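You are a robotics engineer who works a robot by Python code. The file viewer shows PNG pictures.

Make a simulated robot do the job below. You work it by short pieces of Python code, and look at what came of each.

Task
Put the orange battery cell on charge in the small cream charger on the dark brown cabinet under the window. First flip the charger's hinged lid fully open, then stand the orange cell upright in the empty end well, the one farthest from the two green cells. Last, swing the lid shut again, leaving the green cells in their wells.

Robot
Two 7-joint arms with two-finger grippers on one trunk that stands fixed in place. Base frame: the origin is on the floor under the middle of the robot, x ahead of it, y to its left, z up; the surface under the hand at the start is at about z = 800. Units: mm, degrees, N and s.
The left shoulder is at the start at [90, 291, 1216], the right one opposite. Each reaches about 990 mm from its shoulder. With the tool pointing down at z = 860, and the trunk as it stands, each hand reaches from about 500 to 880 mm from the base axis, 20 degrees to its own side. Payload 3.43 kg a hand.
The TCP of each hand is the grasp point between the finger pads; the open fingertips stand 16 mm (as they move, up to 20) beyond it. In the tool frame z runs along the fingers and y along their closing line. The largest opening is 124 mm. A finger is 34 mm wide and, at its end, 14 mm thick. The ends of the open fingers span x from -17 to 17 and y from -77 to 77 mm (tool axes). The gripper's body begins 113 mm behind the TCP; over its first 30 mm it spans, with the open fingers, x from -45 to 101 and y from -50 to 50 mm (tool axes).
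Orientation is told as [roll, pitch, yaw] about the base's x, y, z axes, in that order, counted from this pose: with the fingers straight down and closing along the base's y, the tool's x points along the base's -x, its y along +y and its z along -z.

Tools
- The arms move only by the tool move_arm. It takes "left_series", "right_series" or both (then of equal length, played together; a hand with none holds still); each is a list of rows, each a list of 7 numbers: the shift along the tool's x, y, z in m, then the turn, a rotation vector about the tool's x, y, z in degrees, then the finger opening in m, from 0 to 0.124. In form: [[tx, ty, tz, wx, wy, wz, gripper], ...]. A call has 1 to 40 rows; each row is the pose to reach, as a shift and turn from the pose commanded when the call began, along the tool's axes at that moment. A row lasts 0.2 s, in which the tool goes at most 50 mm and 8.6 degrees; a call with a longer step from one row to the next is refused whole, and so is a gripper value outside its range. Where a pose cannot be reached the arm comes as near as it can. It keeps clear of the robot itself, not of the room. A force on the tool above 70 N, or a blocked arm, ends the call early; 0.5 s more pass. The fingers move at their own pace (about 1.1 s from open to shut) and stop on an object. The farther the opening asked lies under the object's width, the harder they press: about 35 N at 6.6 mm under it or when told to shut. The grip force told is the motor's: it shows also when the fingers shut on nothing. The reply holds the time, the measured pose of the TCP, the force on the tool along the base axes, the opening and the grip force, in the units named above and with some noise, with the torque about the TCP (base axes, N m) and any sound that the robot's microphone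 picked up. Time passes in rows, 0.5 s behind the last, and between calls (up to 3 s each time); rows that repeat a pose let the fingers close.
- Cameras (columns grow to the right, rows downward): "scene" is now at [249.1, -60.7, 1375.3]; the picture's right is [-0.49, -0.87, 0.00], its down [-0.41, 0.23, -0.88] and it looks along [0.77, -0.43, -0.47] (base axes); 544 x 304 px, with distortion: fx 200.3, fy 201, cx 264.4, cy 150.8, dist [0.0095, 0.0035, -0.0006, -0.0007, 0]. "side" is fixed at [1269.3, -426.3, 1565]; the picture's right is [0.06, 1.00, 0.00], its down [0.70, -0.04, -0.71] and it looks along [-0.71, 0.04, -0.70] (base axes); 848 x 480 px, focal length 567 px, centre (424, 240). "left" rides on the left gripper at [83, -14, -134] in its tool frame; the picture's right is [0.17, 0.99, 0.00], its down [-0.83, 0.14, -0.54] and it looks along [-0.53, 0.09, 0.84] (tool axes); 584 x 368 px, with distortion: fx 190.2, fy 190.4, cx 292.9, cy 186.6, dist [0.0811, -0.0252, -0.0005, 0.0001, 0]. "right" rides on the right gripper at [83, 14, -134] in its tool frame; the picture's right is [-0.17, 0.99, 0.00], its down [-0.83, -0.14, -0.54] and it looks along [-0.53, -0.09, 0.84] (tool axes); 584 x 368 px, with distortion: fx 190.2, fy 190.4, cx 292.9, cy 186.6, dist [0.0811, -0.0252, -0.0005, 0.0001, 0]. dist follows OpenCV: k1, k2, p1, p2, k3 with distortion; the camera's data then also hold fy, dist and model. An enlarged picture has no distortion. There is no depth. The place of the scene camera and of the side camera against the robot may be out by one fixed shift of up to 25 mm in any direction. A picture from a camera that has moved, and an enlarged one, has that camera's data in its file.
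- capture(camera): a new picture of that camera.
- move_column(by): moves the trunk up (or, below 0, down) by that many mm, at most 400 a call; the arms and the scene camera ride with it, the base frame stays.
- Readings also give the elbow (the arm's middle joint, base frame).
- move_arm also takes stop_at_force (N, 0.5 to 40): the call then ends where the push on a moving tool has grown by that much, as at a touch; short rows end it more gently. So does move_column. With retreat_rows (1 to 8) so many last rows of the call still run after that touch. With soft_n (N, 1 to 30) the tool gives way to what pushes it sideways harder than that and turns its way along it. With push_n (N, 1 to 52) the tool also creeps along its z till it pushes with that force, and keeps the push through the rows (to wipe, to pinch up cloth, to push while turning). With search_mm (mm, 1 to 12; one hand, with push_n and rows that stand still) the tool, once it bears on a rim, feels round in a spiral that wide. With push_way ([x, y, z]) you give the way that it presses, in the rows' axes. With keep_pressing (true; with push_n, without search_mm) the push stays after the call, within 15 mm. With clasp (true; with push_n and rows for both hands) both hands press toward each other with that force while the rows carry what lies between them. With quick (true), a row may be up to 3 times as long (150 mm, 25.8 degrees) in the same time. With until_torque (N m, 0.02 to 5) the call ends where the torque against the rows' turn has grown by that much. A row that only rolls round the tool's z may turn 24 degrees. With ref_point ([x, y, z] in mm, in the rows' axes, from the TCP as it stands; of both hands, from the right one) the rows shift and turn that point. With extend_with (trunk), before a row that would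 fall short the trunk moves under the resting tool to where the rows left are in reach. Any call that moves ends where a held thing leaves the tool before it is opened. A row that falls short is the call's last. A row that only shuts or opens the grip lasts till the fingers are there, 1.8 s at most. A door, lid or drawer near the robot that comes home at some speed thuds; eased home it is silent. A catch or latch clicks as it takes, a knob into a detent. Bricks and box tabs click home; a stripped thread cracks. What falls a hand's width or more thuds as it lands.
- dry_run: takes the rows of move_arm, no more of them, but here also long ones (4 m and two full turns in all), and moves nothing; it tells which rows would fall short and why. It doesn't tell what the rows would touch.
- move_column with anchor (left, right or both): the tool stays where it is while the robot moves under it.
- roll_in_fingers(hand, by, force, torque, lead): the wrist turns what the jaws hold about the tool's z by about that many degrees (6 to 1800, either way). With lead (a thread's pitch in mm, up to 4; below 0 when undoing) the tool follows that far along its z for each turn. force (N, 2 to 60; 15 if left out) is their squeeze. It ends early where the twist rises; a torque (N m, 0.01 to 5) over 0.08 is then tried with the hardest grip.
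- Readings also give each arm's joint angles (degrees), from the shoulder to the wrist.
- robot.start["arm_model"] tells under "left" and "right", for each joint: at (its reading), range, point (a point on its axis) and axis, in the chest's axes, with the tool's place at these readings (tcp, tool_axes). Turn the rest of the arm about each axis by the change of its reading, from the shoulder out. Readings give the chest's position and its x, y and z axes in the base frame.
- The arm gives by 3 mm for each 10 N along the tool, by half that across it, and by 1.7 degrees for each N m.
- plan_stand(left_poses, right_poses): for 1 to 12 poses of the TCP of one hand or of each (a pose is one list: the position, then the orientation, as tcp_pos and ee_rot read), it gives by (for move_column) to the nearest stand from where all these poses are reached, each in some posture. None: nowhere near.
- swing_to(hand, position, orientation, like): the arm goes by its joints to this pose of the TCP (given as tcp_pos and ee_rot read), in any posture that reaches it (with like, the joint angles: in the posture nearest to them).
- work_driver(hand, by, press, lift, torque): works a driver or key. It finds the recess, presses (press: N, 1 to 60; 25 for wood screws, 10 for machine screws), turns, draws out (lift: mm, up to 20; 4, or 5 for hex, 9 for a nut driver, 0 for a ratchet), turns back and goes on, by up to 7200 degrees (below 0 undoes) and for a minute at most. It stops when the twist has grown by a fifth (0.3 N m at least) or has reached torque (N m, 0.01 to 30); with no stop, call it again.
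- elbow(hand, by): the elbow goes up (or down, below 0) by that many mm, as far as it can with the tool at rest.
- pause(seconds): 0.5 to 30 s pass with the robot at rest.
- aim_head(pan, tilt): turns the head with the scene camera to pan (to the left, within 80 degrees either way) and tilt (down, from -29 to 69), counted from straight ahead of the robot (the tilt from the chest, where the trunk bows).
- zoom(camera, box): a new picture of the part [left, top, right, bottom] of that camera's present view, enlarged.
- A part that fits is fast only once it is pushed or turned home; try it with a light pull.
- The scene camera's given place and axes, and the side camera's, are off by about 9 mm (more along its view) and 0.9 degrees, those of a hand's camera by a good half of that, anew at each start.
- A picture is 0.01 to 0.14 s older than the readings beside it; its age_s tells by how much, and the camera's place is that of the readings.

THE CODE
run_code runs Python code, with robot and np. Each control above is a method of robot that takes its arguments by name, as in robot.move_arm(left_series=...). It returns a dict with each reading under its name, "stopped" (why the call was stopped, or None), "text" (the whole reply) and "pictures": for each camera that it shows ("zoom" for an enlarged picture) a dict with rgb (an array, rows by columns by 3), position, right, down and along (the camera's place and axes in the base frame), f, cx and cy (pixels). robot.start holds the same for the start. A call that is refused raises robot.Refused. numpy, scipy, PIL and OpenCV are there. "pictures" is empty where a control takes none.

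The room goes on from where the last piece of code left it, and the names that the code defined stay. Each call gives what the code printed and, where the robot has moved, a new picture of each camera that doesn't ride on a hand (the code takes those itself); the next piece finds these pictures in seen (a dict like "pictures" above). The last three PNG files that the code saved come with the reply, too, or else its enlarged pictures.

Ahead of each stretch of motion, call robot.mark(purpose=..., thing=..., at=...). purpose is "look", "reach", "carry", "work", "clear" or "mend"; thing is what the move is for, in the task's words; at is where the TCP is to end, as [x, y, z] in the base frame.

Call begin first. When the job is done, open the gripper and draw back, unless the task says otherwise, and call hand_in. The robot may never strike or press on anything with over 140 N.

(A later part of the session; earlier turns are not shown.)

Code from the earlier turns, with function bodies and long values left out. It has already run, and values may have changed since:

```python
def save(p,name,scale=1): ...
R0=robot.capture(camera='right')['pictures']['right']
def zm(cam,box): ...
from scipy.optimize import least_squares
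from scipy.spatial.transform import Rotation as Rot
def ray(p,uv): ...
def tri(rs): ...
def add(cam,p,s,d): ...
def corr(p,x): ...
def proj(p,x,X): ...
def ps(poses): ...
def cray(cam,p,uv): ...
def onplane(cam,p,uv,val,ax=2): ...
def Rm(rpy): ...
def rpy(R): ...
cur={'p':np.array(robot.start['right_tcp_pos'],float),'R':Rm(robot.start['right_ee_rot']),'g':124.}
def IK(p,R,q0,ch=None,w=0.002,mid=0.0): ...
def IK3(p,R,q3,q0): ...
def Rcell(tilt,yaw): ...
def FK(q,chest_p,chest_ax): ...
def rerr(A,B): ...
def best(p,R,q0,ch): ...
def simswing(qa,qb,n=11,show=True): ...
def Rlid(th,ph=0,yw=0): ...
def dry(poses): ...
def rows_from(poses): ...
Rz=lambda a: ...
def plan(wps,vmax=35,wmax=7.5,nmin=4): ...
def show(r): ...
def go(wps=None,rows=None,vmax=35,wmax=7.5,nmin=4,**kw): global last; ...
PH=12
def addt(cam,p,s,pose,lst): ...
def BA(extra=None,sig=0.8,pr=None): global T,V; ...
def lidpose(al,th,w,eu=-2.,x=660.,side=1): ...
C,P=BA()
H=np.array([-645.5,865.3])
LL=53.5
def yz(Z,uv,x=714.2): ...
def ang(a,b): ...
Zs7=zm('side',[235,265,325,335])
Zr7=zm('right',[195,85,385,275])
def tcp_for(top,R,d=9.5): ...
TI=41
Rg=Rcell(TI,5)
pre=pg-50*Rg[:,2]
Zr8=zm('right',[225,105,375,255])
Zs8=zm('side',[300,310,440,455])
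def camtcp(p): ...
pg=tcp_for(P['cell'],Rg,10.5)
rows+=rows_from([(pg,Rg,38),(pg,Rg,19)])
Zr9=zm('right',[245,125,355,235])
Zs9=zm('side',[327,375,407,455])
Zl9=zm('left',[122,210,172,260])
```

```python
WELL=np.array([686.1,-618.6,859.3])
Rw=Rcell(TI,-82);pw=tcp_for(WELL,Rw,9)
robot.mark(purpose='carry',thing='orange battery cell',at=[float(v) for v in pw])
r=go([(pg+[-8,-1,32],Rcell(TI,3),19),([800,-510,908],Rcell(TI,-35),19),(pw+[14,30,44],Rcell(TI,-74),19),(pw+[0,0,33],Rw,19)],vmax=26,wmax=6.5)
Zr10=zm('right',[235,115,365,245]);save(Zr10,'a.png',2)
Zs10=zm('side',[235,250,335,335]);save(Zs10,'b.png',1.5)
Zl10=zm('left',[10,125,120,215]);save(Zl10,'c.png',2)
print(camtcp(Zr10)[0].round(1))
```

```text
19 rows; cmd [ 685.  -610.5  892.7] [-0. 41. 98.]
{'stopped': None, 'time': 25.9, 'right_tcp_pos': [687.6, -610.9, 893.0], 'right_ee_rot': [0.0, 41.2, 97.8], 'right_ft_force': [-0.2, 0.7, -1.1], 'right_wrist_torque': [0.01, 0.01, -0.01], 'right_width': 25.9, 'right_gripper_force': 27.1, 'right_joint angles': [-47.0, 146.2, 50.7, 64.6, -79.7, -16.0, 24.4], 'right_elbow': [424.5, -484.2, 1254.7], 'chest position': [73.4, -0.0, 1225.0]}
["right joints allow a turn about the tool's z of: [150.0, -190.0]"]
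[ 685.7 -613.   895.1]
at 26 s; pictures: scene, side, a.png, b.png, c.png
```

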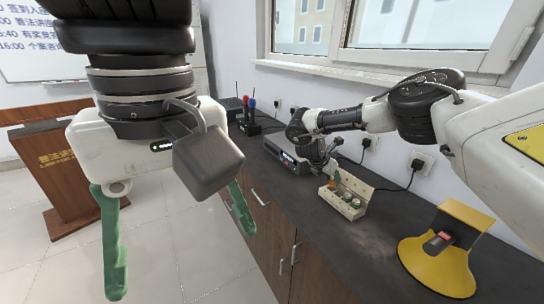

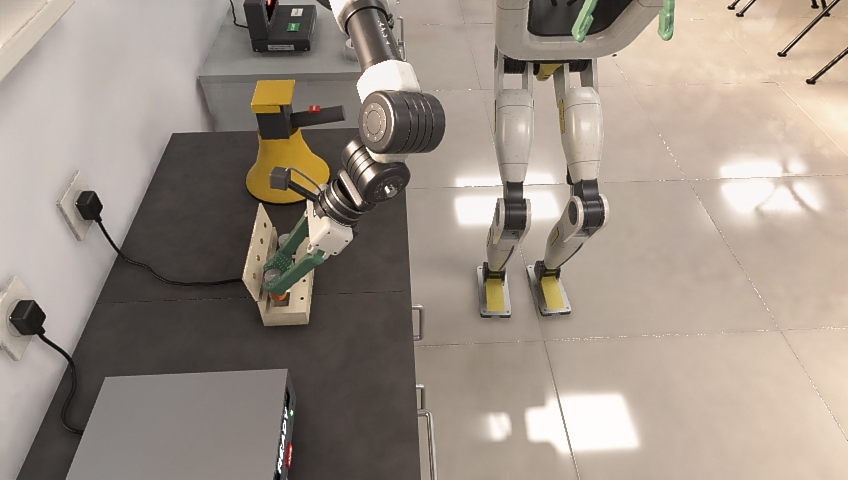

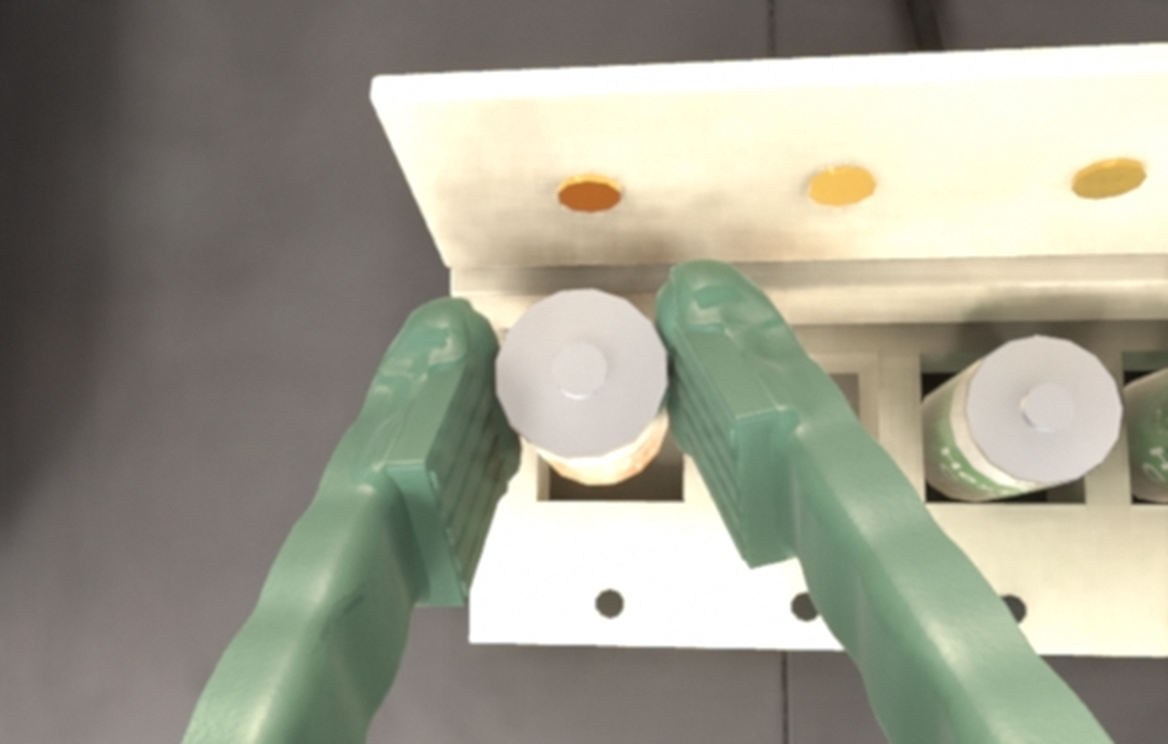

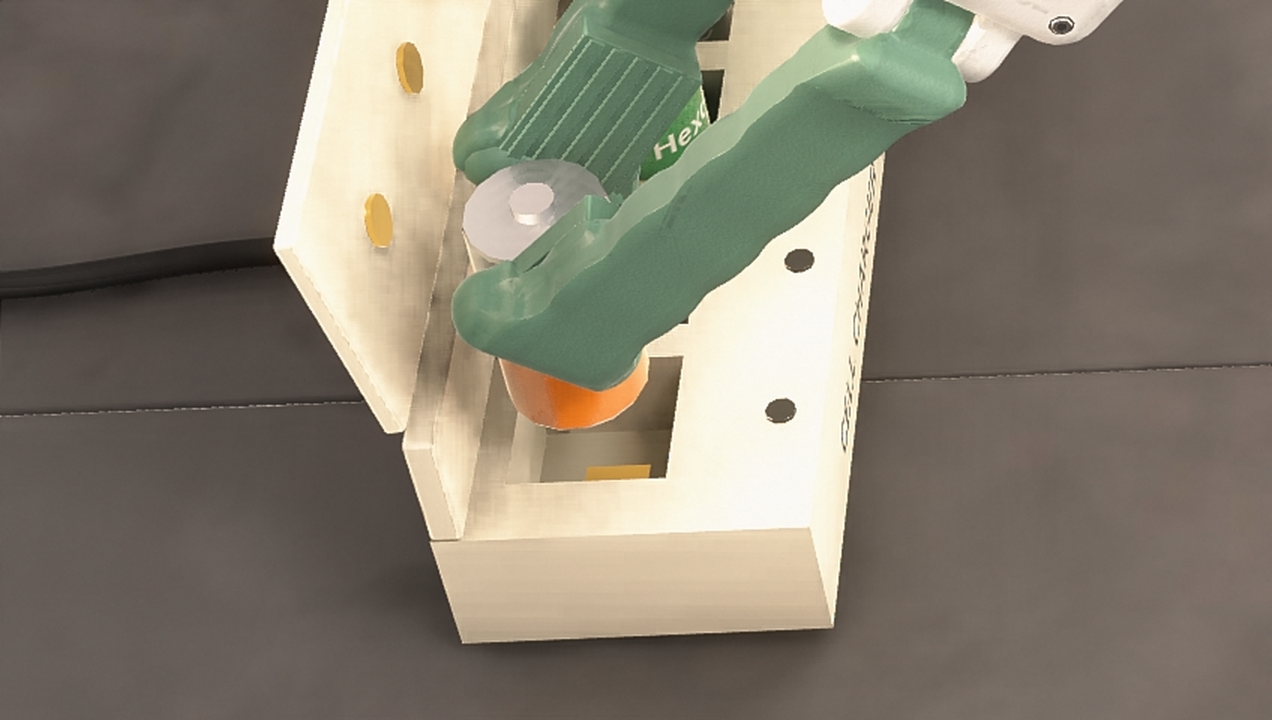

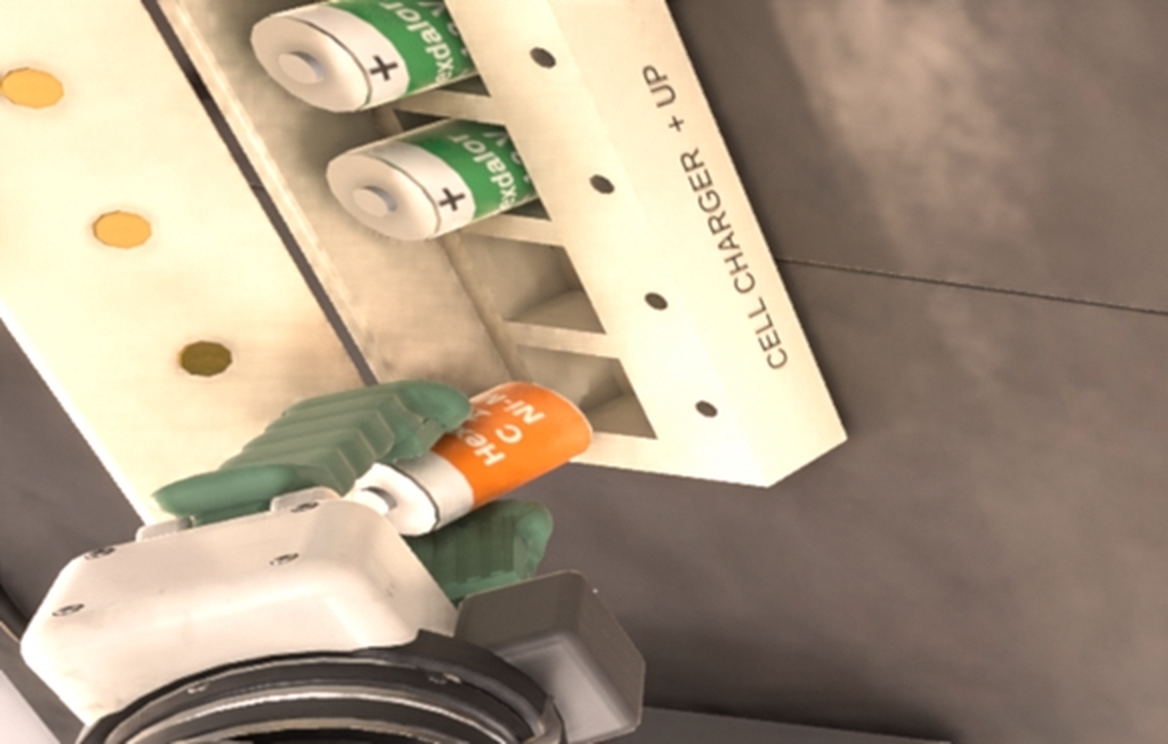

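```python
print('right',[(n,(proj(Zr10,C['right'],P[n])*2-uv).round(1)) for n,uv in dict(L4=(609,604),wFf=(537,501),wNf=(683,501),tFf=(470,642),g2=(1043,408)).items()])
print('side',[(n,(proj(Zs10,C['side'],P[n])*1.5-uv).round(1)) for n,uv in dict(L4=(780,411),wFf=(666,478),wNf=(683,356),wFb=(506,484)).items()])
print('left',[(n,(proj(Zl10,C['left'],P[n])*2-uv).round(1)) for n,uv in dict(L4=(706,409),L3=(656,301),wFf=(657,439),wNf=(618,359)).items()])
def shifted(cam,Z,s,refs):
    d=np.mean([proj(Z,C[cam],P[n])-np.array(uv)/s for n,uv in refs.items()],0)
    return lambda uv:cray(cam,Z,np.array(uv)/s+d)
fr=shifted('right',Zr10,2,dict(L4=(609,604),wFf=(537,501),wNf=(683,501)))
fs=shifted('side',Zs10,1.5,dict(L4=(780,411),wFf=(666,478),wNf=(683,356),wFb=(506,484)))
fl=shifted('left',Zl10,2,dict(L4=(706,409),L3=(656,301),wFf=(657,439),wNf=(618,359)))
print('top',tri([fr((582,372)),fs((534,211))]))
rays=[fr((600,484)),fr((562,474)),fr((644,467)),fs((565,429)),fs((520,413)),fs((620,412)),fs((648,372)),fl((520,381)),fl((592,435)),fl((560,395))]
def f(v): return [np.linalg.norm((o+d*(v[2]-o[2])/d[2])[:2]-v[:2])-13.0 for o,d in rays]
s=least_squares(f,[686,-619,845]);print('foot',s.x.round(1),s.fun.round(1))
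```

```text
right [('L4', array([4.7, 6.7])), ('wFf', array([4.8, 7.4])), ('wNf', array([6.2, 7.7])), ('tFf', array([3.4, 7.8])), ('g2', array([2.2, 9.4]))]
side [('L4', array([ 1.2, -0.6])), ('wFf', array([ 0.2, -1.6])), ('wNf', array([ 0. , -0.8])), ('wFb', array([ 2.4, -1.2]))]
left [('L4', array([0.8, 0.1])), ('L3', array([1.7, 0.3])), ('wFf', array([1.1, 0.1])), ('wNf', array([ 0.3, -1.4]))]
top (array([ 686.96227863, -619.36346541,  895.06183283]), [0.3, 0.3])
foot [ 687.2 -619.1  848.5] [-0.1  0.1 -0.2 -0.2 -0.  -0.2 -0.  -0.1  0.3  0.1]
at 26 s; pictures: none, as the robot has not moved
```

```python
o,d=fs((600,390));print('low corner',o+d*(712-o[0])/d[0])
p0=cur['p'].copy()
rows=rows_from([(p0+[dx,dy,dz],Rw,19) for dx,dy,dz in ((-.4,.3,-1.5),(-.9,.6,-5),(-1,.7,-9),(-1,.7,-12.5),(-1,.7,-15.5),(-1,.7,-18.5),(-1,.7,-22),(-1,.7,-26),(-1,.7,-29.5),(-1,.7,-32),(-1,.7,-33.7),(-1,.7,-34.9),(-1,.7,-35.7))])
r=go(rows=rows,stop_at_force=3)
Zr11=zm('right',[235,115,365,245]);save(Zr11,'a.png',2)
Zs11=zm('side',[235,250,335,335]);save(Zs11,'b.png',1.5)
Zl11=zm('left',[10,125,120,215]);save(Zl11,'c.png',2)
print(camtcp(Zr11)[0].round(1))
```

```text
low corner [ 712.         -607.79967468  873.64254941]
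13 rows; cmd [ 684.  -609.8  857. ] [ 0. 41. 98.]
{'stopped': None, 'time': 28.7, 'right_tcp_pos': [686.2, -610.7, 857.9], 'right_ee_rot': [-0.1, 41.4, 97.8], 'right_ft_force': [0.6, -0.4, 1.0], 'right_wrist_torque': [-0.02, 0.01, -0.01], 'right_width': 25.9, 'right_gripper_force': 27.0, 'right_joint angles': [-50.4, 147.1, 49.7, 63.2, -76.6, -16.4, 25.4], 'right_elbow': [425.5, -479.9, 1234.6], 'chest position': [73.3, 0.1, 1225.0]}
["right joints allow a turn about the tool's z of: [150.0, -190.0]"]
[ 683.8 -611.   860.2]
at 29 s; pictures: scene, side, a.png, b.png, c.png
```

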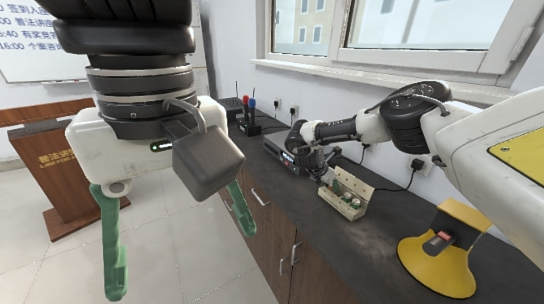

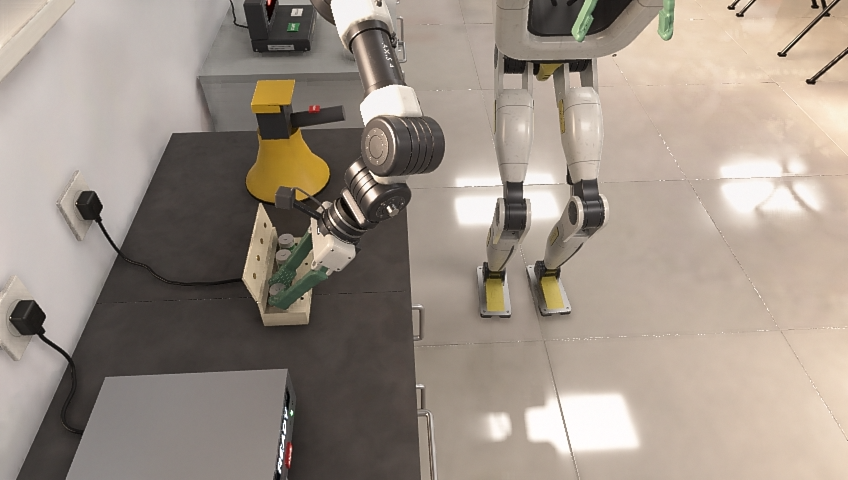

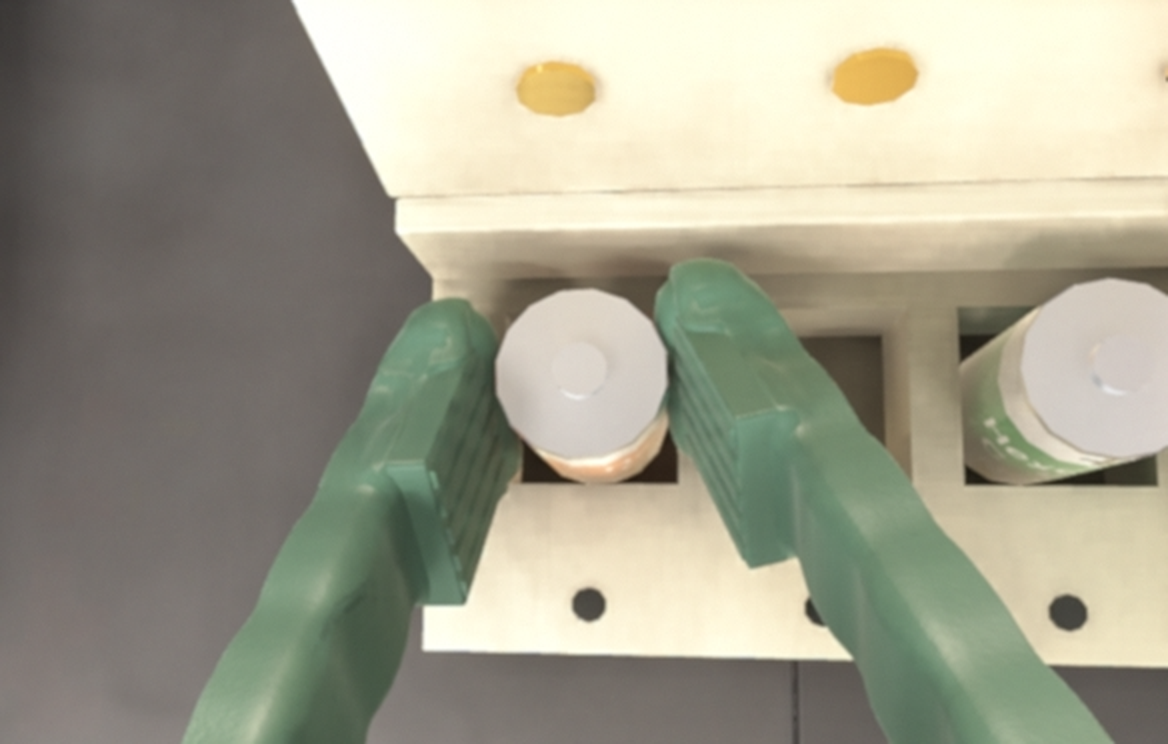

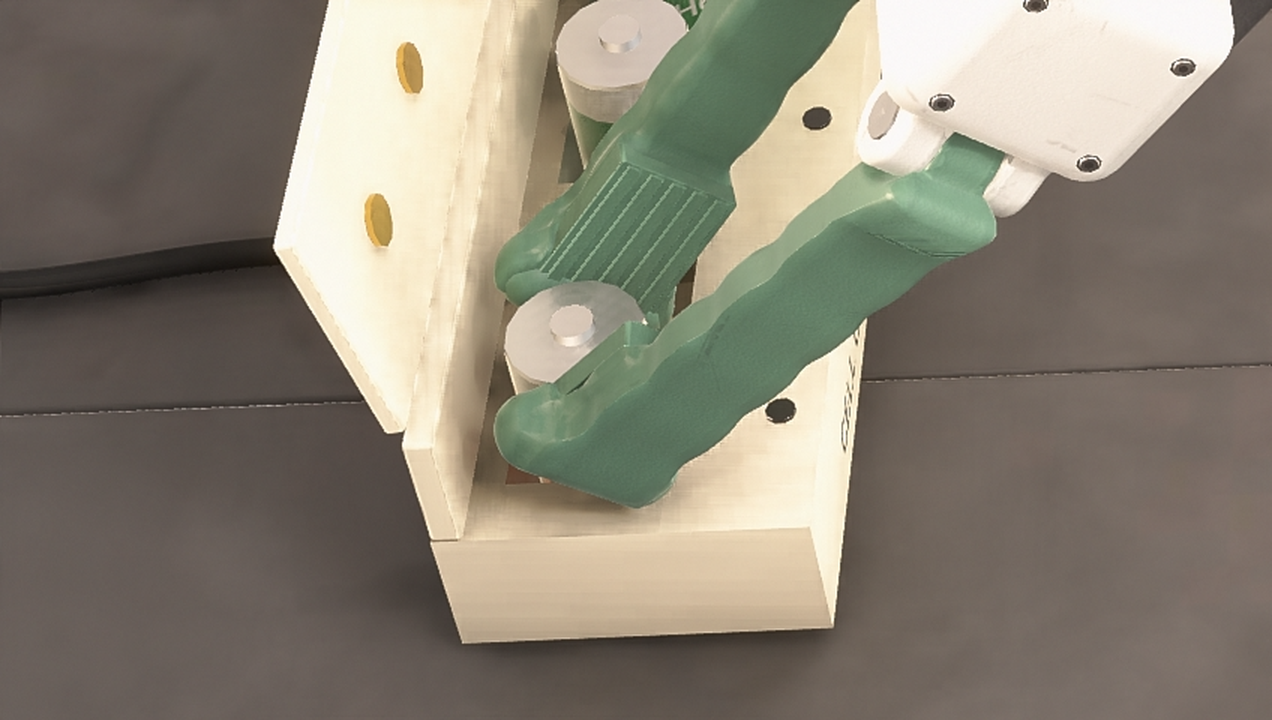

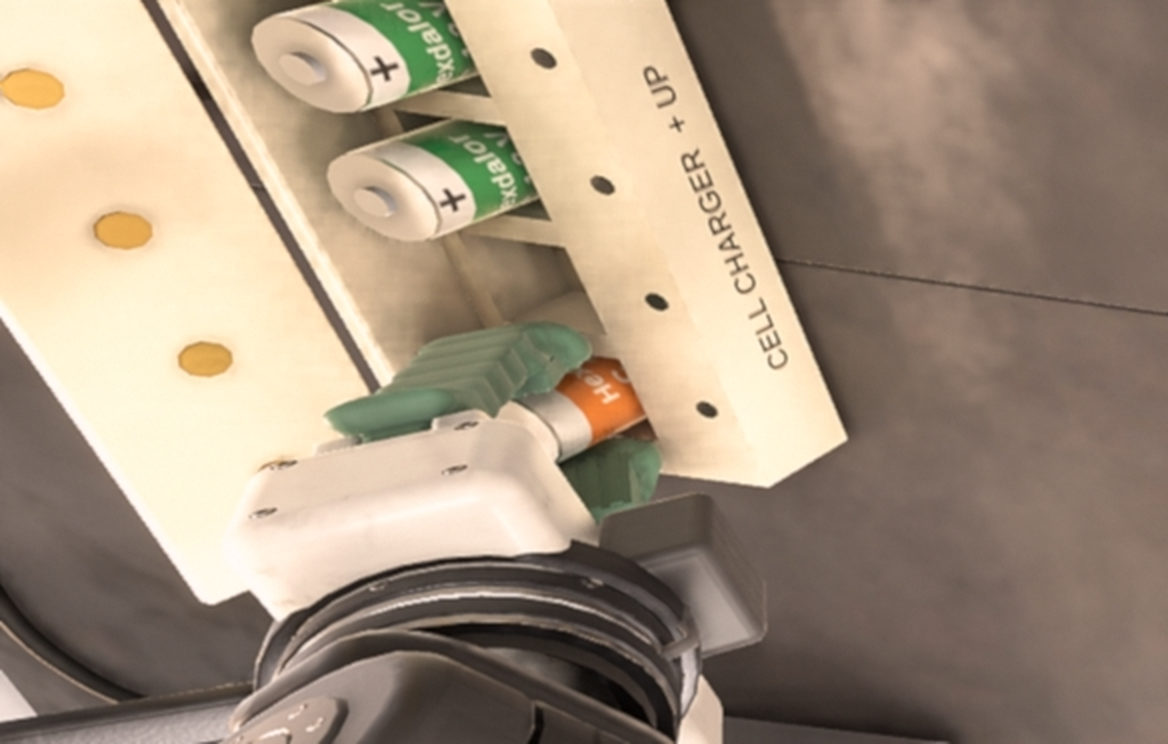

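```python
o,d=fs((575,333));print('cell top',o+d*(686-o[0])/d[0])
p0=cur['p'].copy()
robot.mark(purpose='clear',thing='orange battery cell',at=[float(v) for v in p0+[-2,6,40]])
rows=rows_from([(p0,Rw,36),(p0+[0,.5,3],Rw,36),(p0+[-.2,2,12],Rw,36),(p0+[-.6,4,26],Rcell(TI-1,-81),36),(p0+[-2,6,40],Rcell(TI-3,-77),36)])
r=go(rows=rows)
Zr12=zm('right',[215,105,405,265]);save(Zr12,'a.png',2)
Zl12=zm('left',[10,125,120,215]);save(Zl12,'c.png',2)
```

```text
cell top [ 686.         -618.03170241  859.54039134]
5 rows; cmd [ 682.  -603.8  897. ] [ -0.  38. 103.]
{'stopped': None, 'time': 30.6, 'right_tcp_pos': [682.4, -605.5, 897.3], 'right_ee_rot': [-0.2, 38.0, 102.8], 'right_ft_force': [-0.3, 0.2, 0.0], 'right_wrist_torque': [-0.03, -0.02, -0.01], 'right_width': 35.9, 'right_gripper_force': 0.0, 'right_joint angles': [-45.4, 141.8, 52.7, 70.8, -77.8, -17.2, 20.6], 'right_elbow': [404.1, -505.7, 1268.7], 'chest position': [73.6, 0.6, 1227.6]}
["right joints allow a turn about the tool's z of: [150.0, -190.0]"]
at 31 s; pictures: scene, side, a.png, c.png
```

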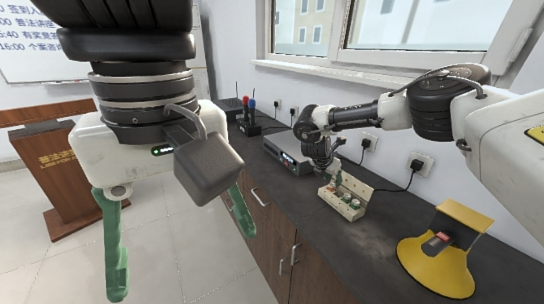

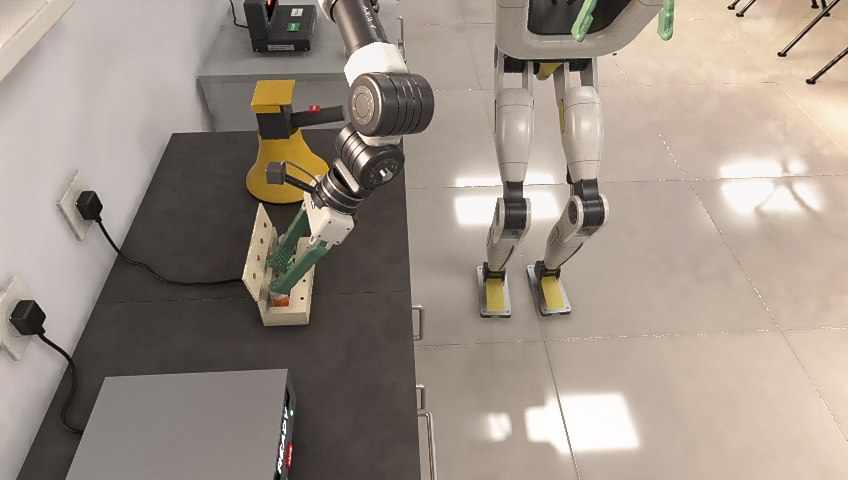

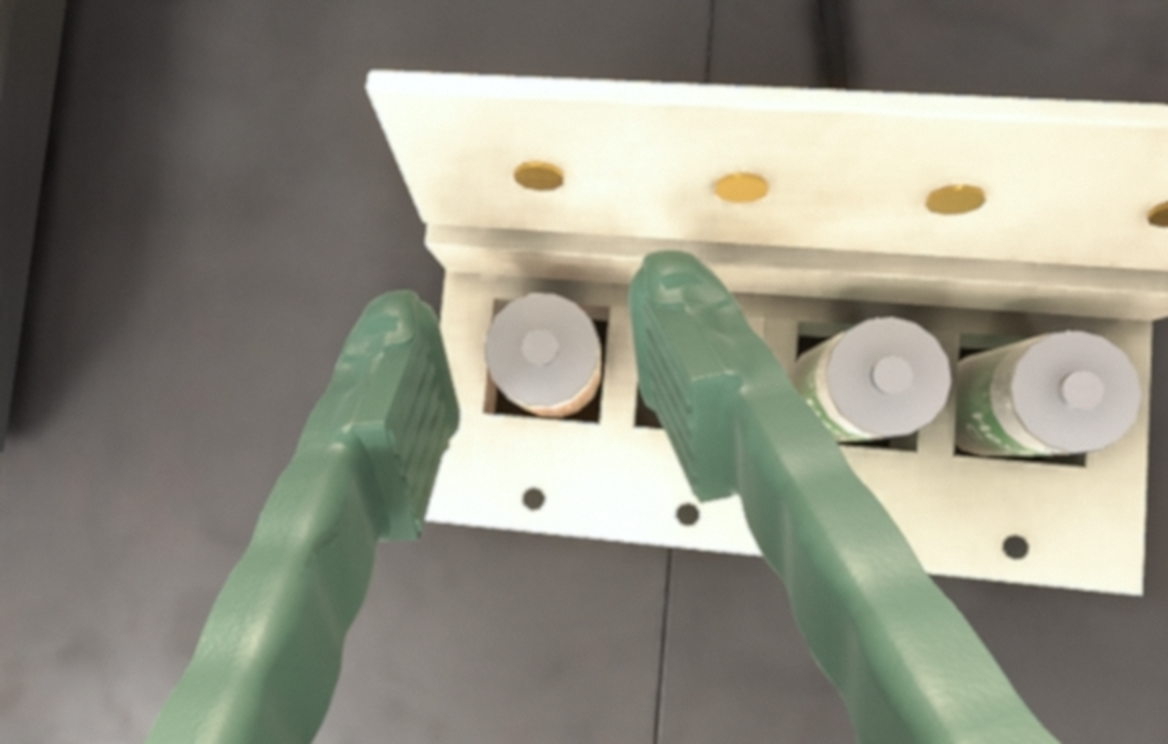

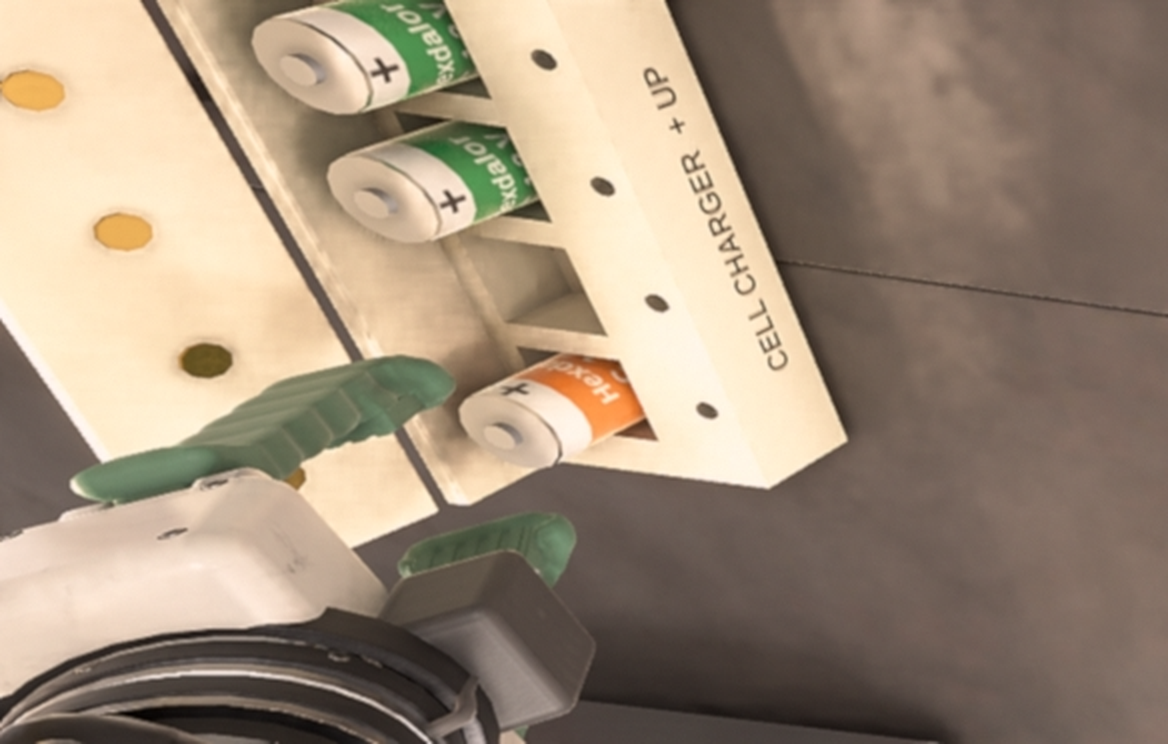

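```python
from scipy.spatial.transform import Slerp
XC=646.
Re=Rlid(5,PH);sl=Slerp([0,1],Rot.from_matrix([cur['R'],Re]))
wps=[([674,-609,930],sl(.36).as_matrix(),32),([658,-635,951],sl(.74).as_matrix(),28),([647.5,-652.5,945],sl(.97).as_matrix(),26),([XC,-649.5,918],Re,26)]
rows=plan(wps,vmax=11,wmax=7.4)
def clear_lid(rows,al=99.3):
    a=np.radians(al);dv=np.array([np.cos(a),np.sin(a)]);out=[]
    for e in np.array(rows):
        p=cur['p']+cur['R']@e[:3]*1000;R=cur['R']@Rot.from_rotvec(e[3:6],degrees=True).as_matrix();w=e[6]*1000
        pts=np.array([[x,s*(w/2+7+k*.15),12.5-k] for x in(-11,0,11) for s in(-1,1) for k in (0,15,30)])@R.T+p
        q=pts[:,1:]-H;t=np.clip(q@dv,0,LL);out.append(round(float((np.linalg.norm(q-t[:,None]*dv,axis=1)-8.5).min()),1))
    return out
cl=clear_lid(rows);print(cl);assert min(cl)>5
robot.mark(purpose='reach',thing="charger's hinged lid",at=[XC,-649.5,918])
r=go(rows=rows)
save(zm('right',[195,65,405,295]),'a.png',2)
save(zm('side',[220,215,340,335]),'b.png',1.5)
```

```text
[16.1, 16.3, 16.2, 15.3, 13.3, 10.9, 9.9, 9.7, 9.1, 11.4, 13.1, 14.5, 13.6, 10.5, 10.3, 9.1, 8.8]
17 rows; cmd [ 646.  -649.5  918. ] [   5.1   12.  -178.9]
{'stopped': None, 'time': 34.5, 'right_tcp_pos': [646.3, -651.1, 918.5], 'right_ee_rot': [4.9, 12.1, -178.7], 'right_ft_force': [-0.5, -0.4, -0.7], 'right_wrist_torque': [-0.03, 0.01, -0.01], 'right_width': 26.5, 'right_gripper_force': 0.2, 'right_joint angles': [-31.7, 123.0, 45.0, 70.7, -61.5, 13.1, -76.1], 'right_elbow': [307.2, -600.5, 1297.0], 'chest position': [72.8, 0.5, 1225.9]}
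["right joints allow a turn about the tool's z of: [260.0, -130.0]"]
at 35 s; pictures: scene, side, a.png, b.png
```

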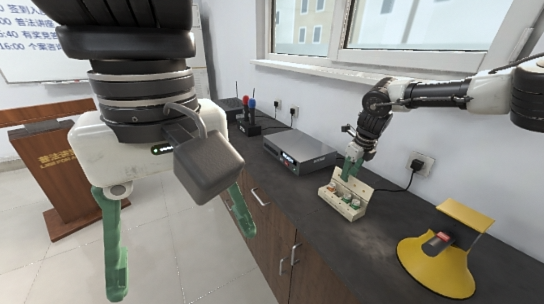

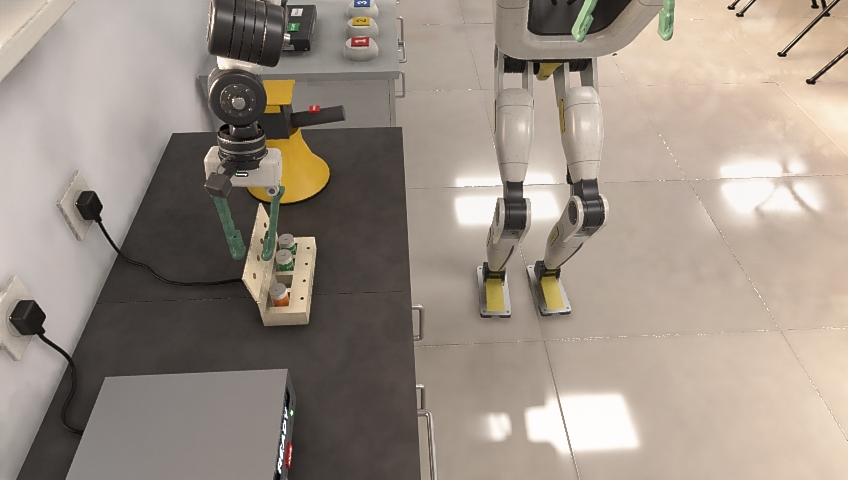

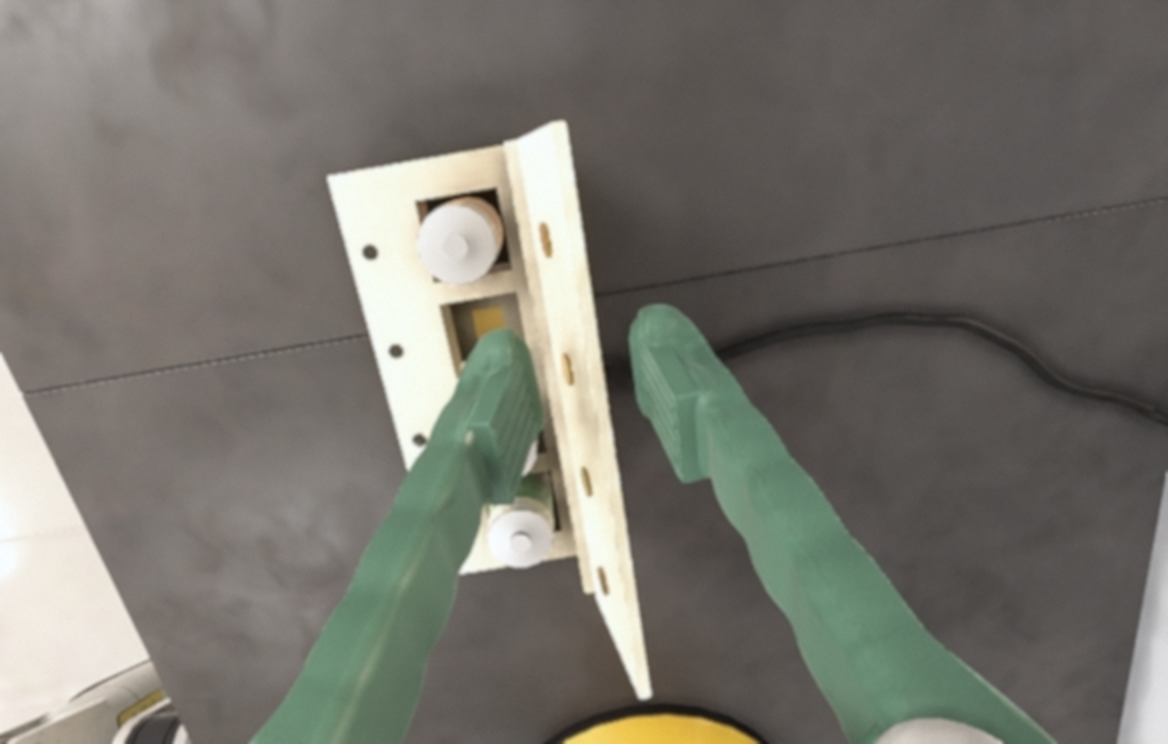

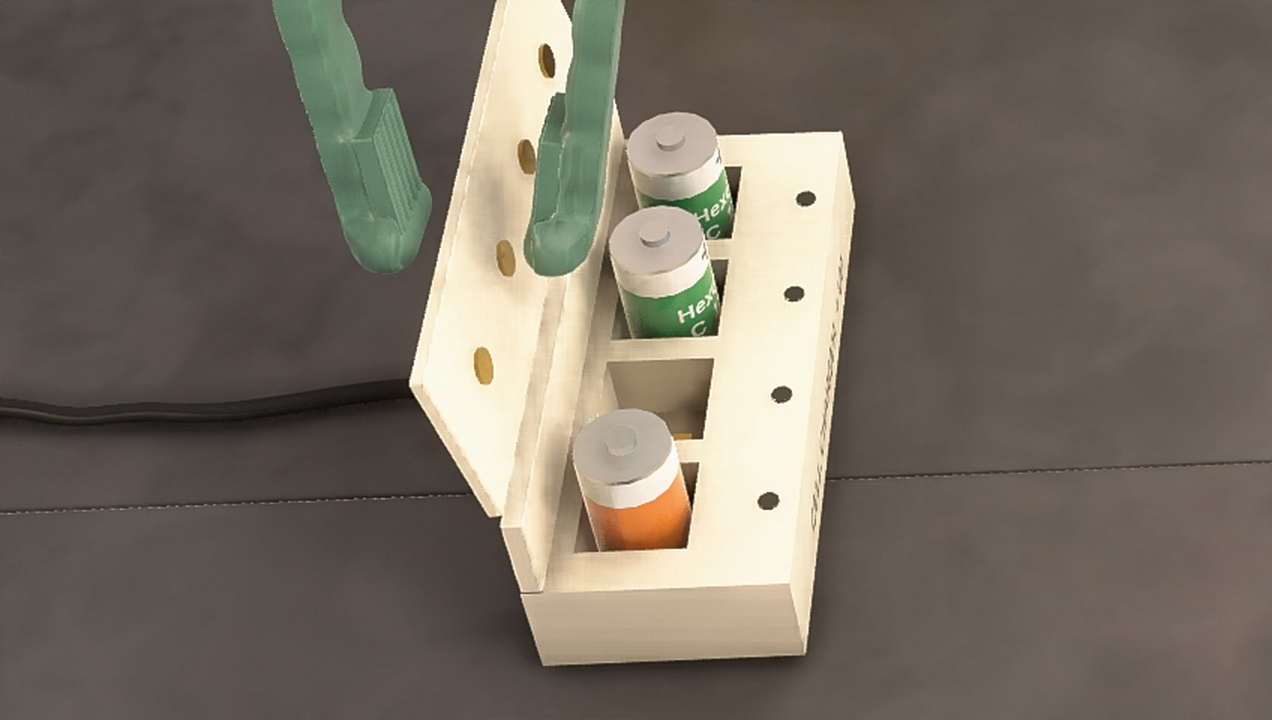

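```python
def closepose(al,th,w,s):
    a,t=np.radians(al),np.radians(th);b=np.pi/2-a-t
    u=np.array([-np.sin(t),-np.cos(t)]);n=np.array([np.cos(t),-np.sin(t)]);dv=np.array([np.cos(a),np.sin(a)]);nv=np.array([-dv[1],dv[0]])
    p=H+(LL-s)*dv+(9+2.3*abs(np.sin(b)))*nv+(w/2+7)*n-12.2*u
    E=H+LL*dv-p;print(al,p.round(1),'edge gap',round(w/2+1-E@n,1),'eu',round(E@u,1))
    return ([XC,p[0],p[1]],Rlid(th,PH),w)
wps=[closepose(*a) for a in ((90,10,20,13),(75,18,18,13),(60,25,18,14),(45,31,18,16),(30,36,18,18),(15,39,21,20),(5,40,24,21),(-1,40,24,21))]
robot.mark(purpose='work',thing="charger's hinged lid",at=[float(v) for v in wps[-1][0]])
r=go(wps,vmax=3.8,stop_at_force=3.5)
save(zm('left',[0,100,130,200]),'a.png',2)
Zs13=zm('side',[235,265,325,335]);save(Zs13,'b.png',1.5)
save(zm('right',[195,65,405,295]),'c.png',2)
```

```text
90 [-636.   914.9] edge gap 21.0 eu -2.2
75 [-624.8  913.4] edge gap 17.6 eu -1.3
60 [-614.1  908.4] edge gap 15.6 eu -0.9
45 [-605.7  900.8] edge gap 12.9 eu -1.0
30 [-599.6  892.1] edge gap 9.6 eu -0.2
15 [-594.5  882.4] edge gap 8.9 eu 2.1
5 [-591.7  875.9] edge gap 9.6 eu 4.9
-1 [-590.4  872.7] edge gap 8.9 eu 7.4
22 rows; cmd [ 646.  -590.4  872.7] [  40.6    9.2 -172.2]
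{'stopped': None, 'time': 39.2, 'right_tcp_pos': [646.6, -591.2, 873.6], 'right_ee_rot': [40.9, 9.1, -172.3], 'right_ft_force': [-1.4, -0.4, 1.0], 'right_wrist_torque': [-0.01, -0.01, -0.01], 'right_width': 23.6, 'right_gripper_force': 0.5, 'right_joint angles': [-40.3, 142.5, 39.5, 86.8, -72.0, -20.5, -44.7], 'right_elbow': [399.3, -509.5, 1286.5], 'chest position': [72.8, 0.5, 1225.6]}
["right joints allow a turn about the tool's z of: [220.0, -130.0]", 'heard: click']
at 39 s; pictures: scene, side, a.png, b.png, c.png
```

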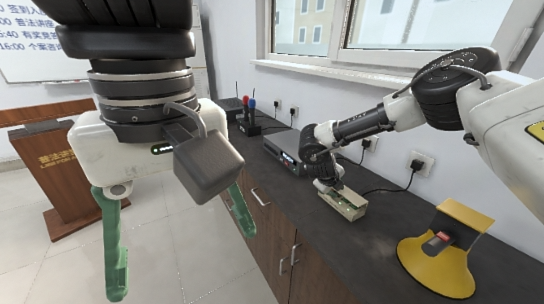

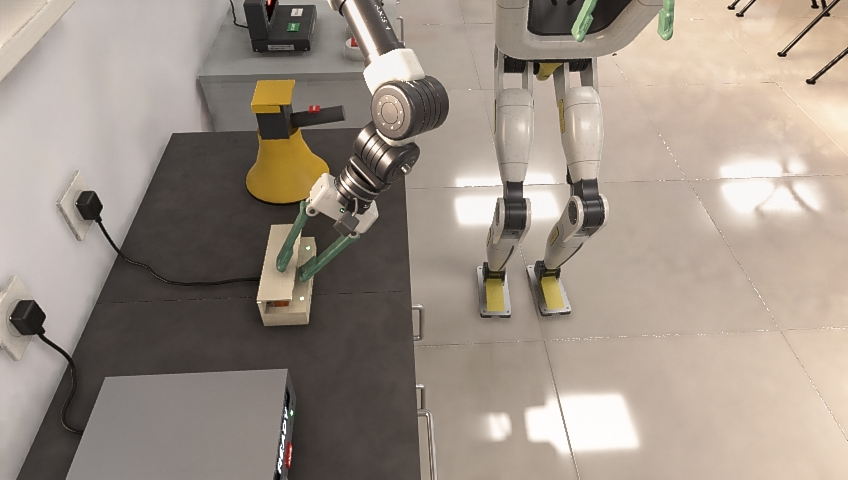

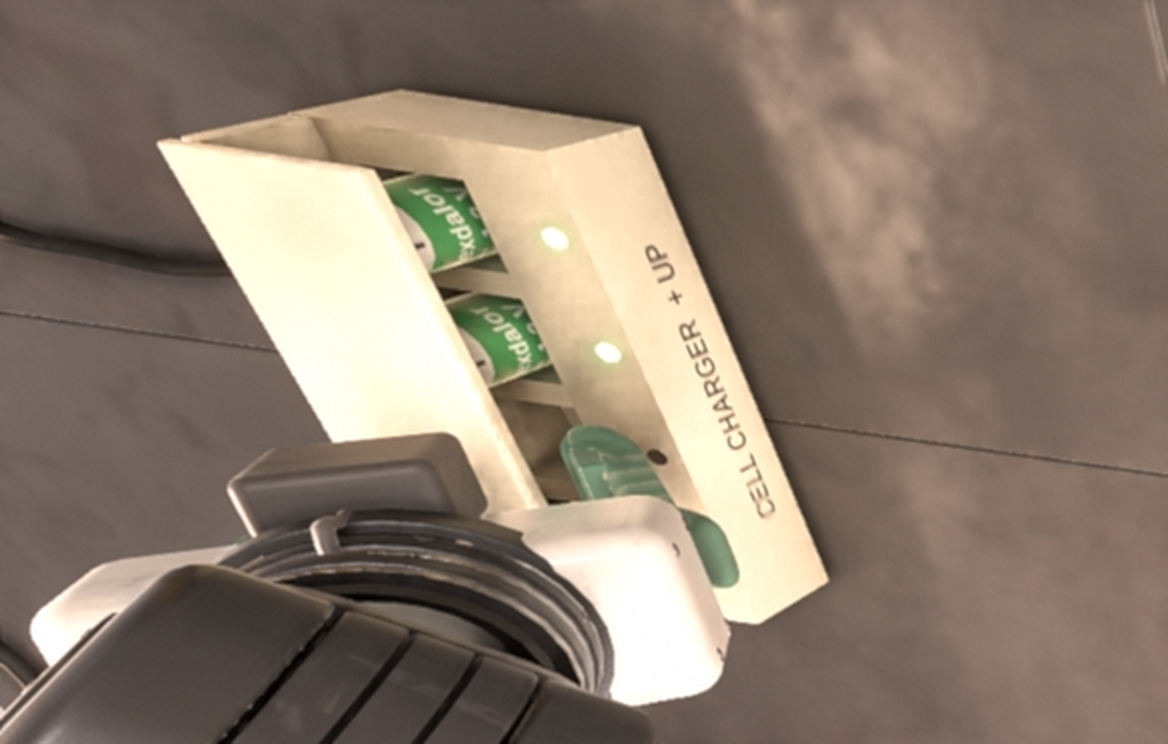

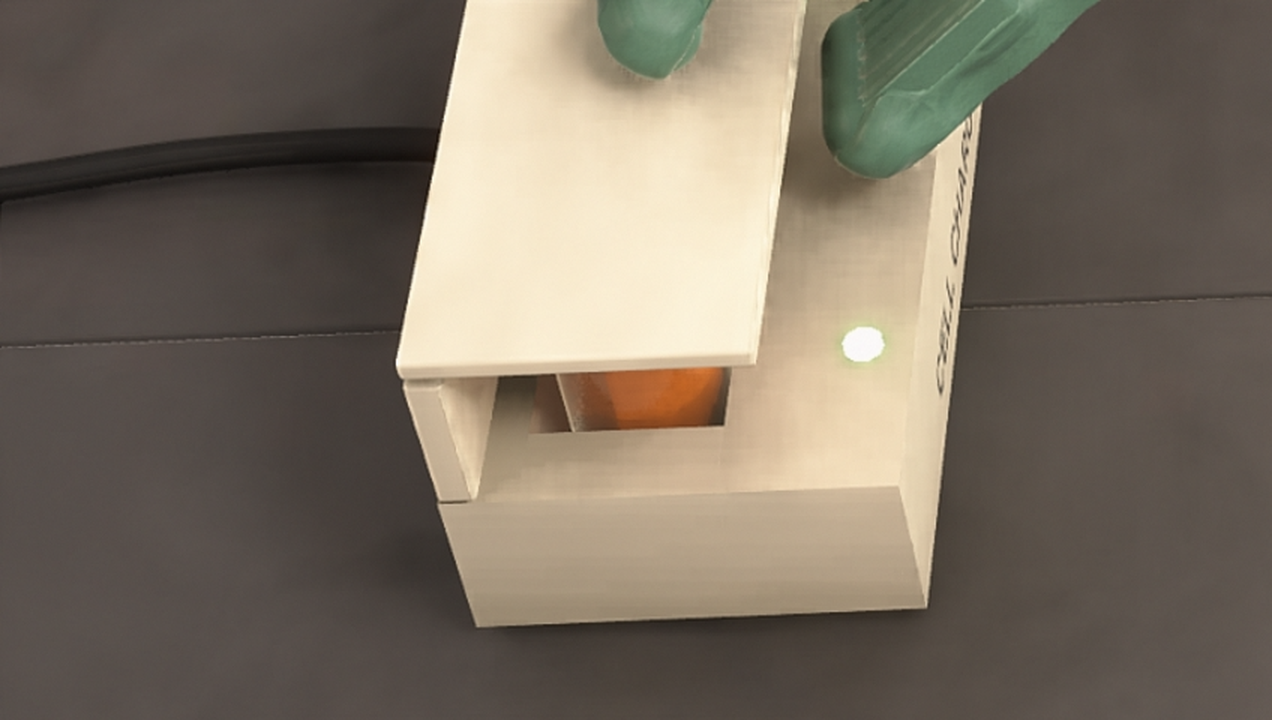

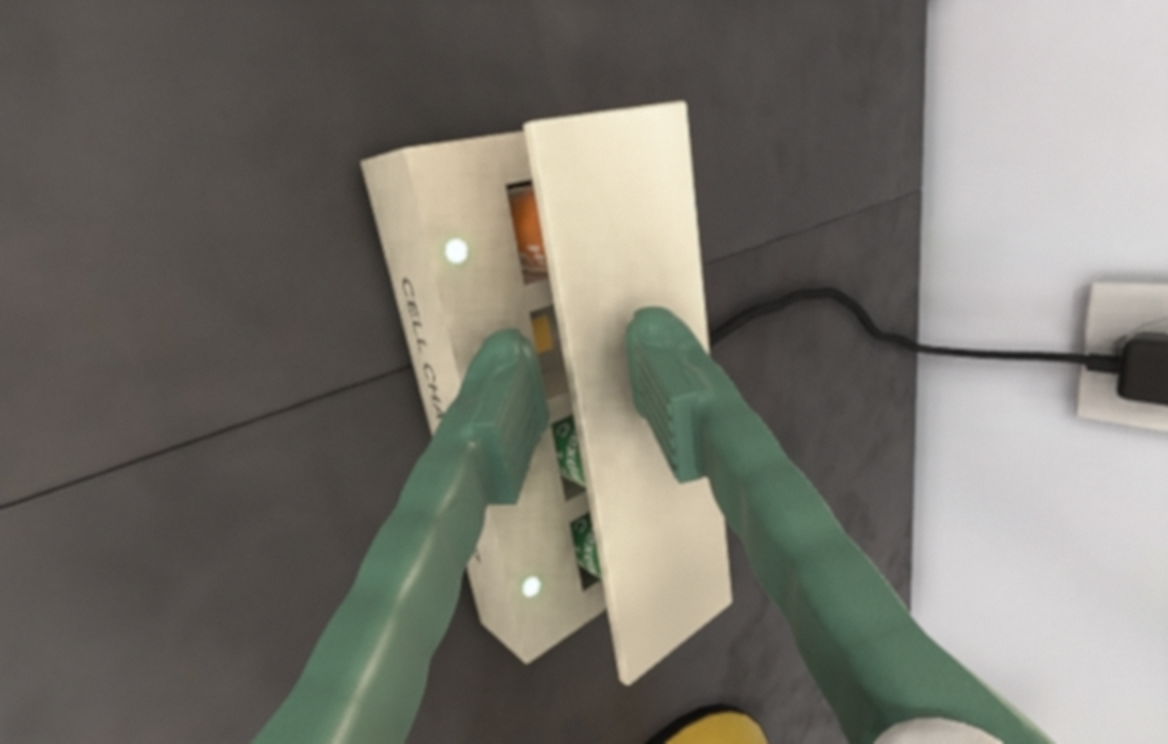

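```python
robot.mark(purpose='clear',thing="charger's hinged lid",at=[620,-540,995])
r=go([([641,-570,896],Rlid(38,PH),30),([620,-540,995],Rlid(20,15),100)],vmax=22)
Zf=zm('side',[220,205,360,345]);save(Zf,'a.png',1.5)
save(zm('scene',[310,170,378,228]),'b.png',2)
Zs14=zm('side',[235,265,325,335])
print('lid',ang(yz(Zs13,(397,368)),yz(Zs13,(756,356))),'picture change',np.abs(Zs14['rgb'][200:].astype(float)-Zs13['rgb'][200:]).mean())
```

```text
9 rows; cmd [ 620. -540.  995.] [  20.6   14.1 -174.8]
{'stopped': None, 'time': 41.5, 'right_tcp_pos': [619.3, -541.6, 995.6], 'right_ee_rot': [20.8, 14.4, -174.9], 'right_ft_force': [0.0, -0.3, -0.5], 'right_wrist_torque': [0.02, -0.03, 0.03], 'right_width': 99.7, 'right_gripper_force': 0.1, 'right_joint angles': [-17.7, 130.1, 42.1, 100.9, -72.7, -3.8, -48.7], 'right_elbow': [306.9, -572.3, 1365.7], 'chest position': [72.9, 0.3, 1225.6]}
["right joints allow a turn about the tool's z of: [220.0, -130.0]"]
lid (-0.7, 53.3) picture change 4.382227088948787
at 41 s; pictures: scene, side, a.png, b.png
```

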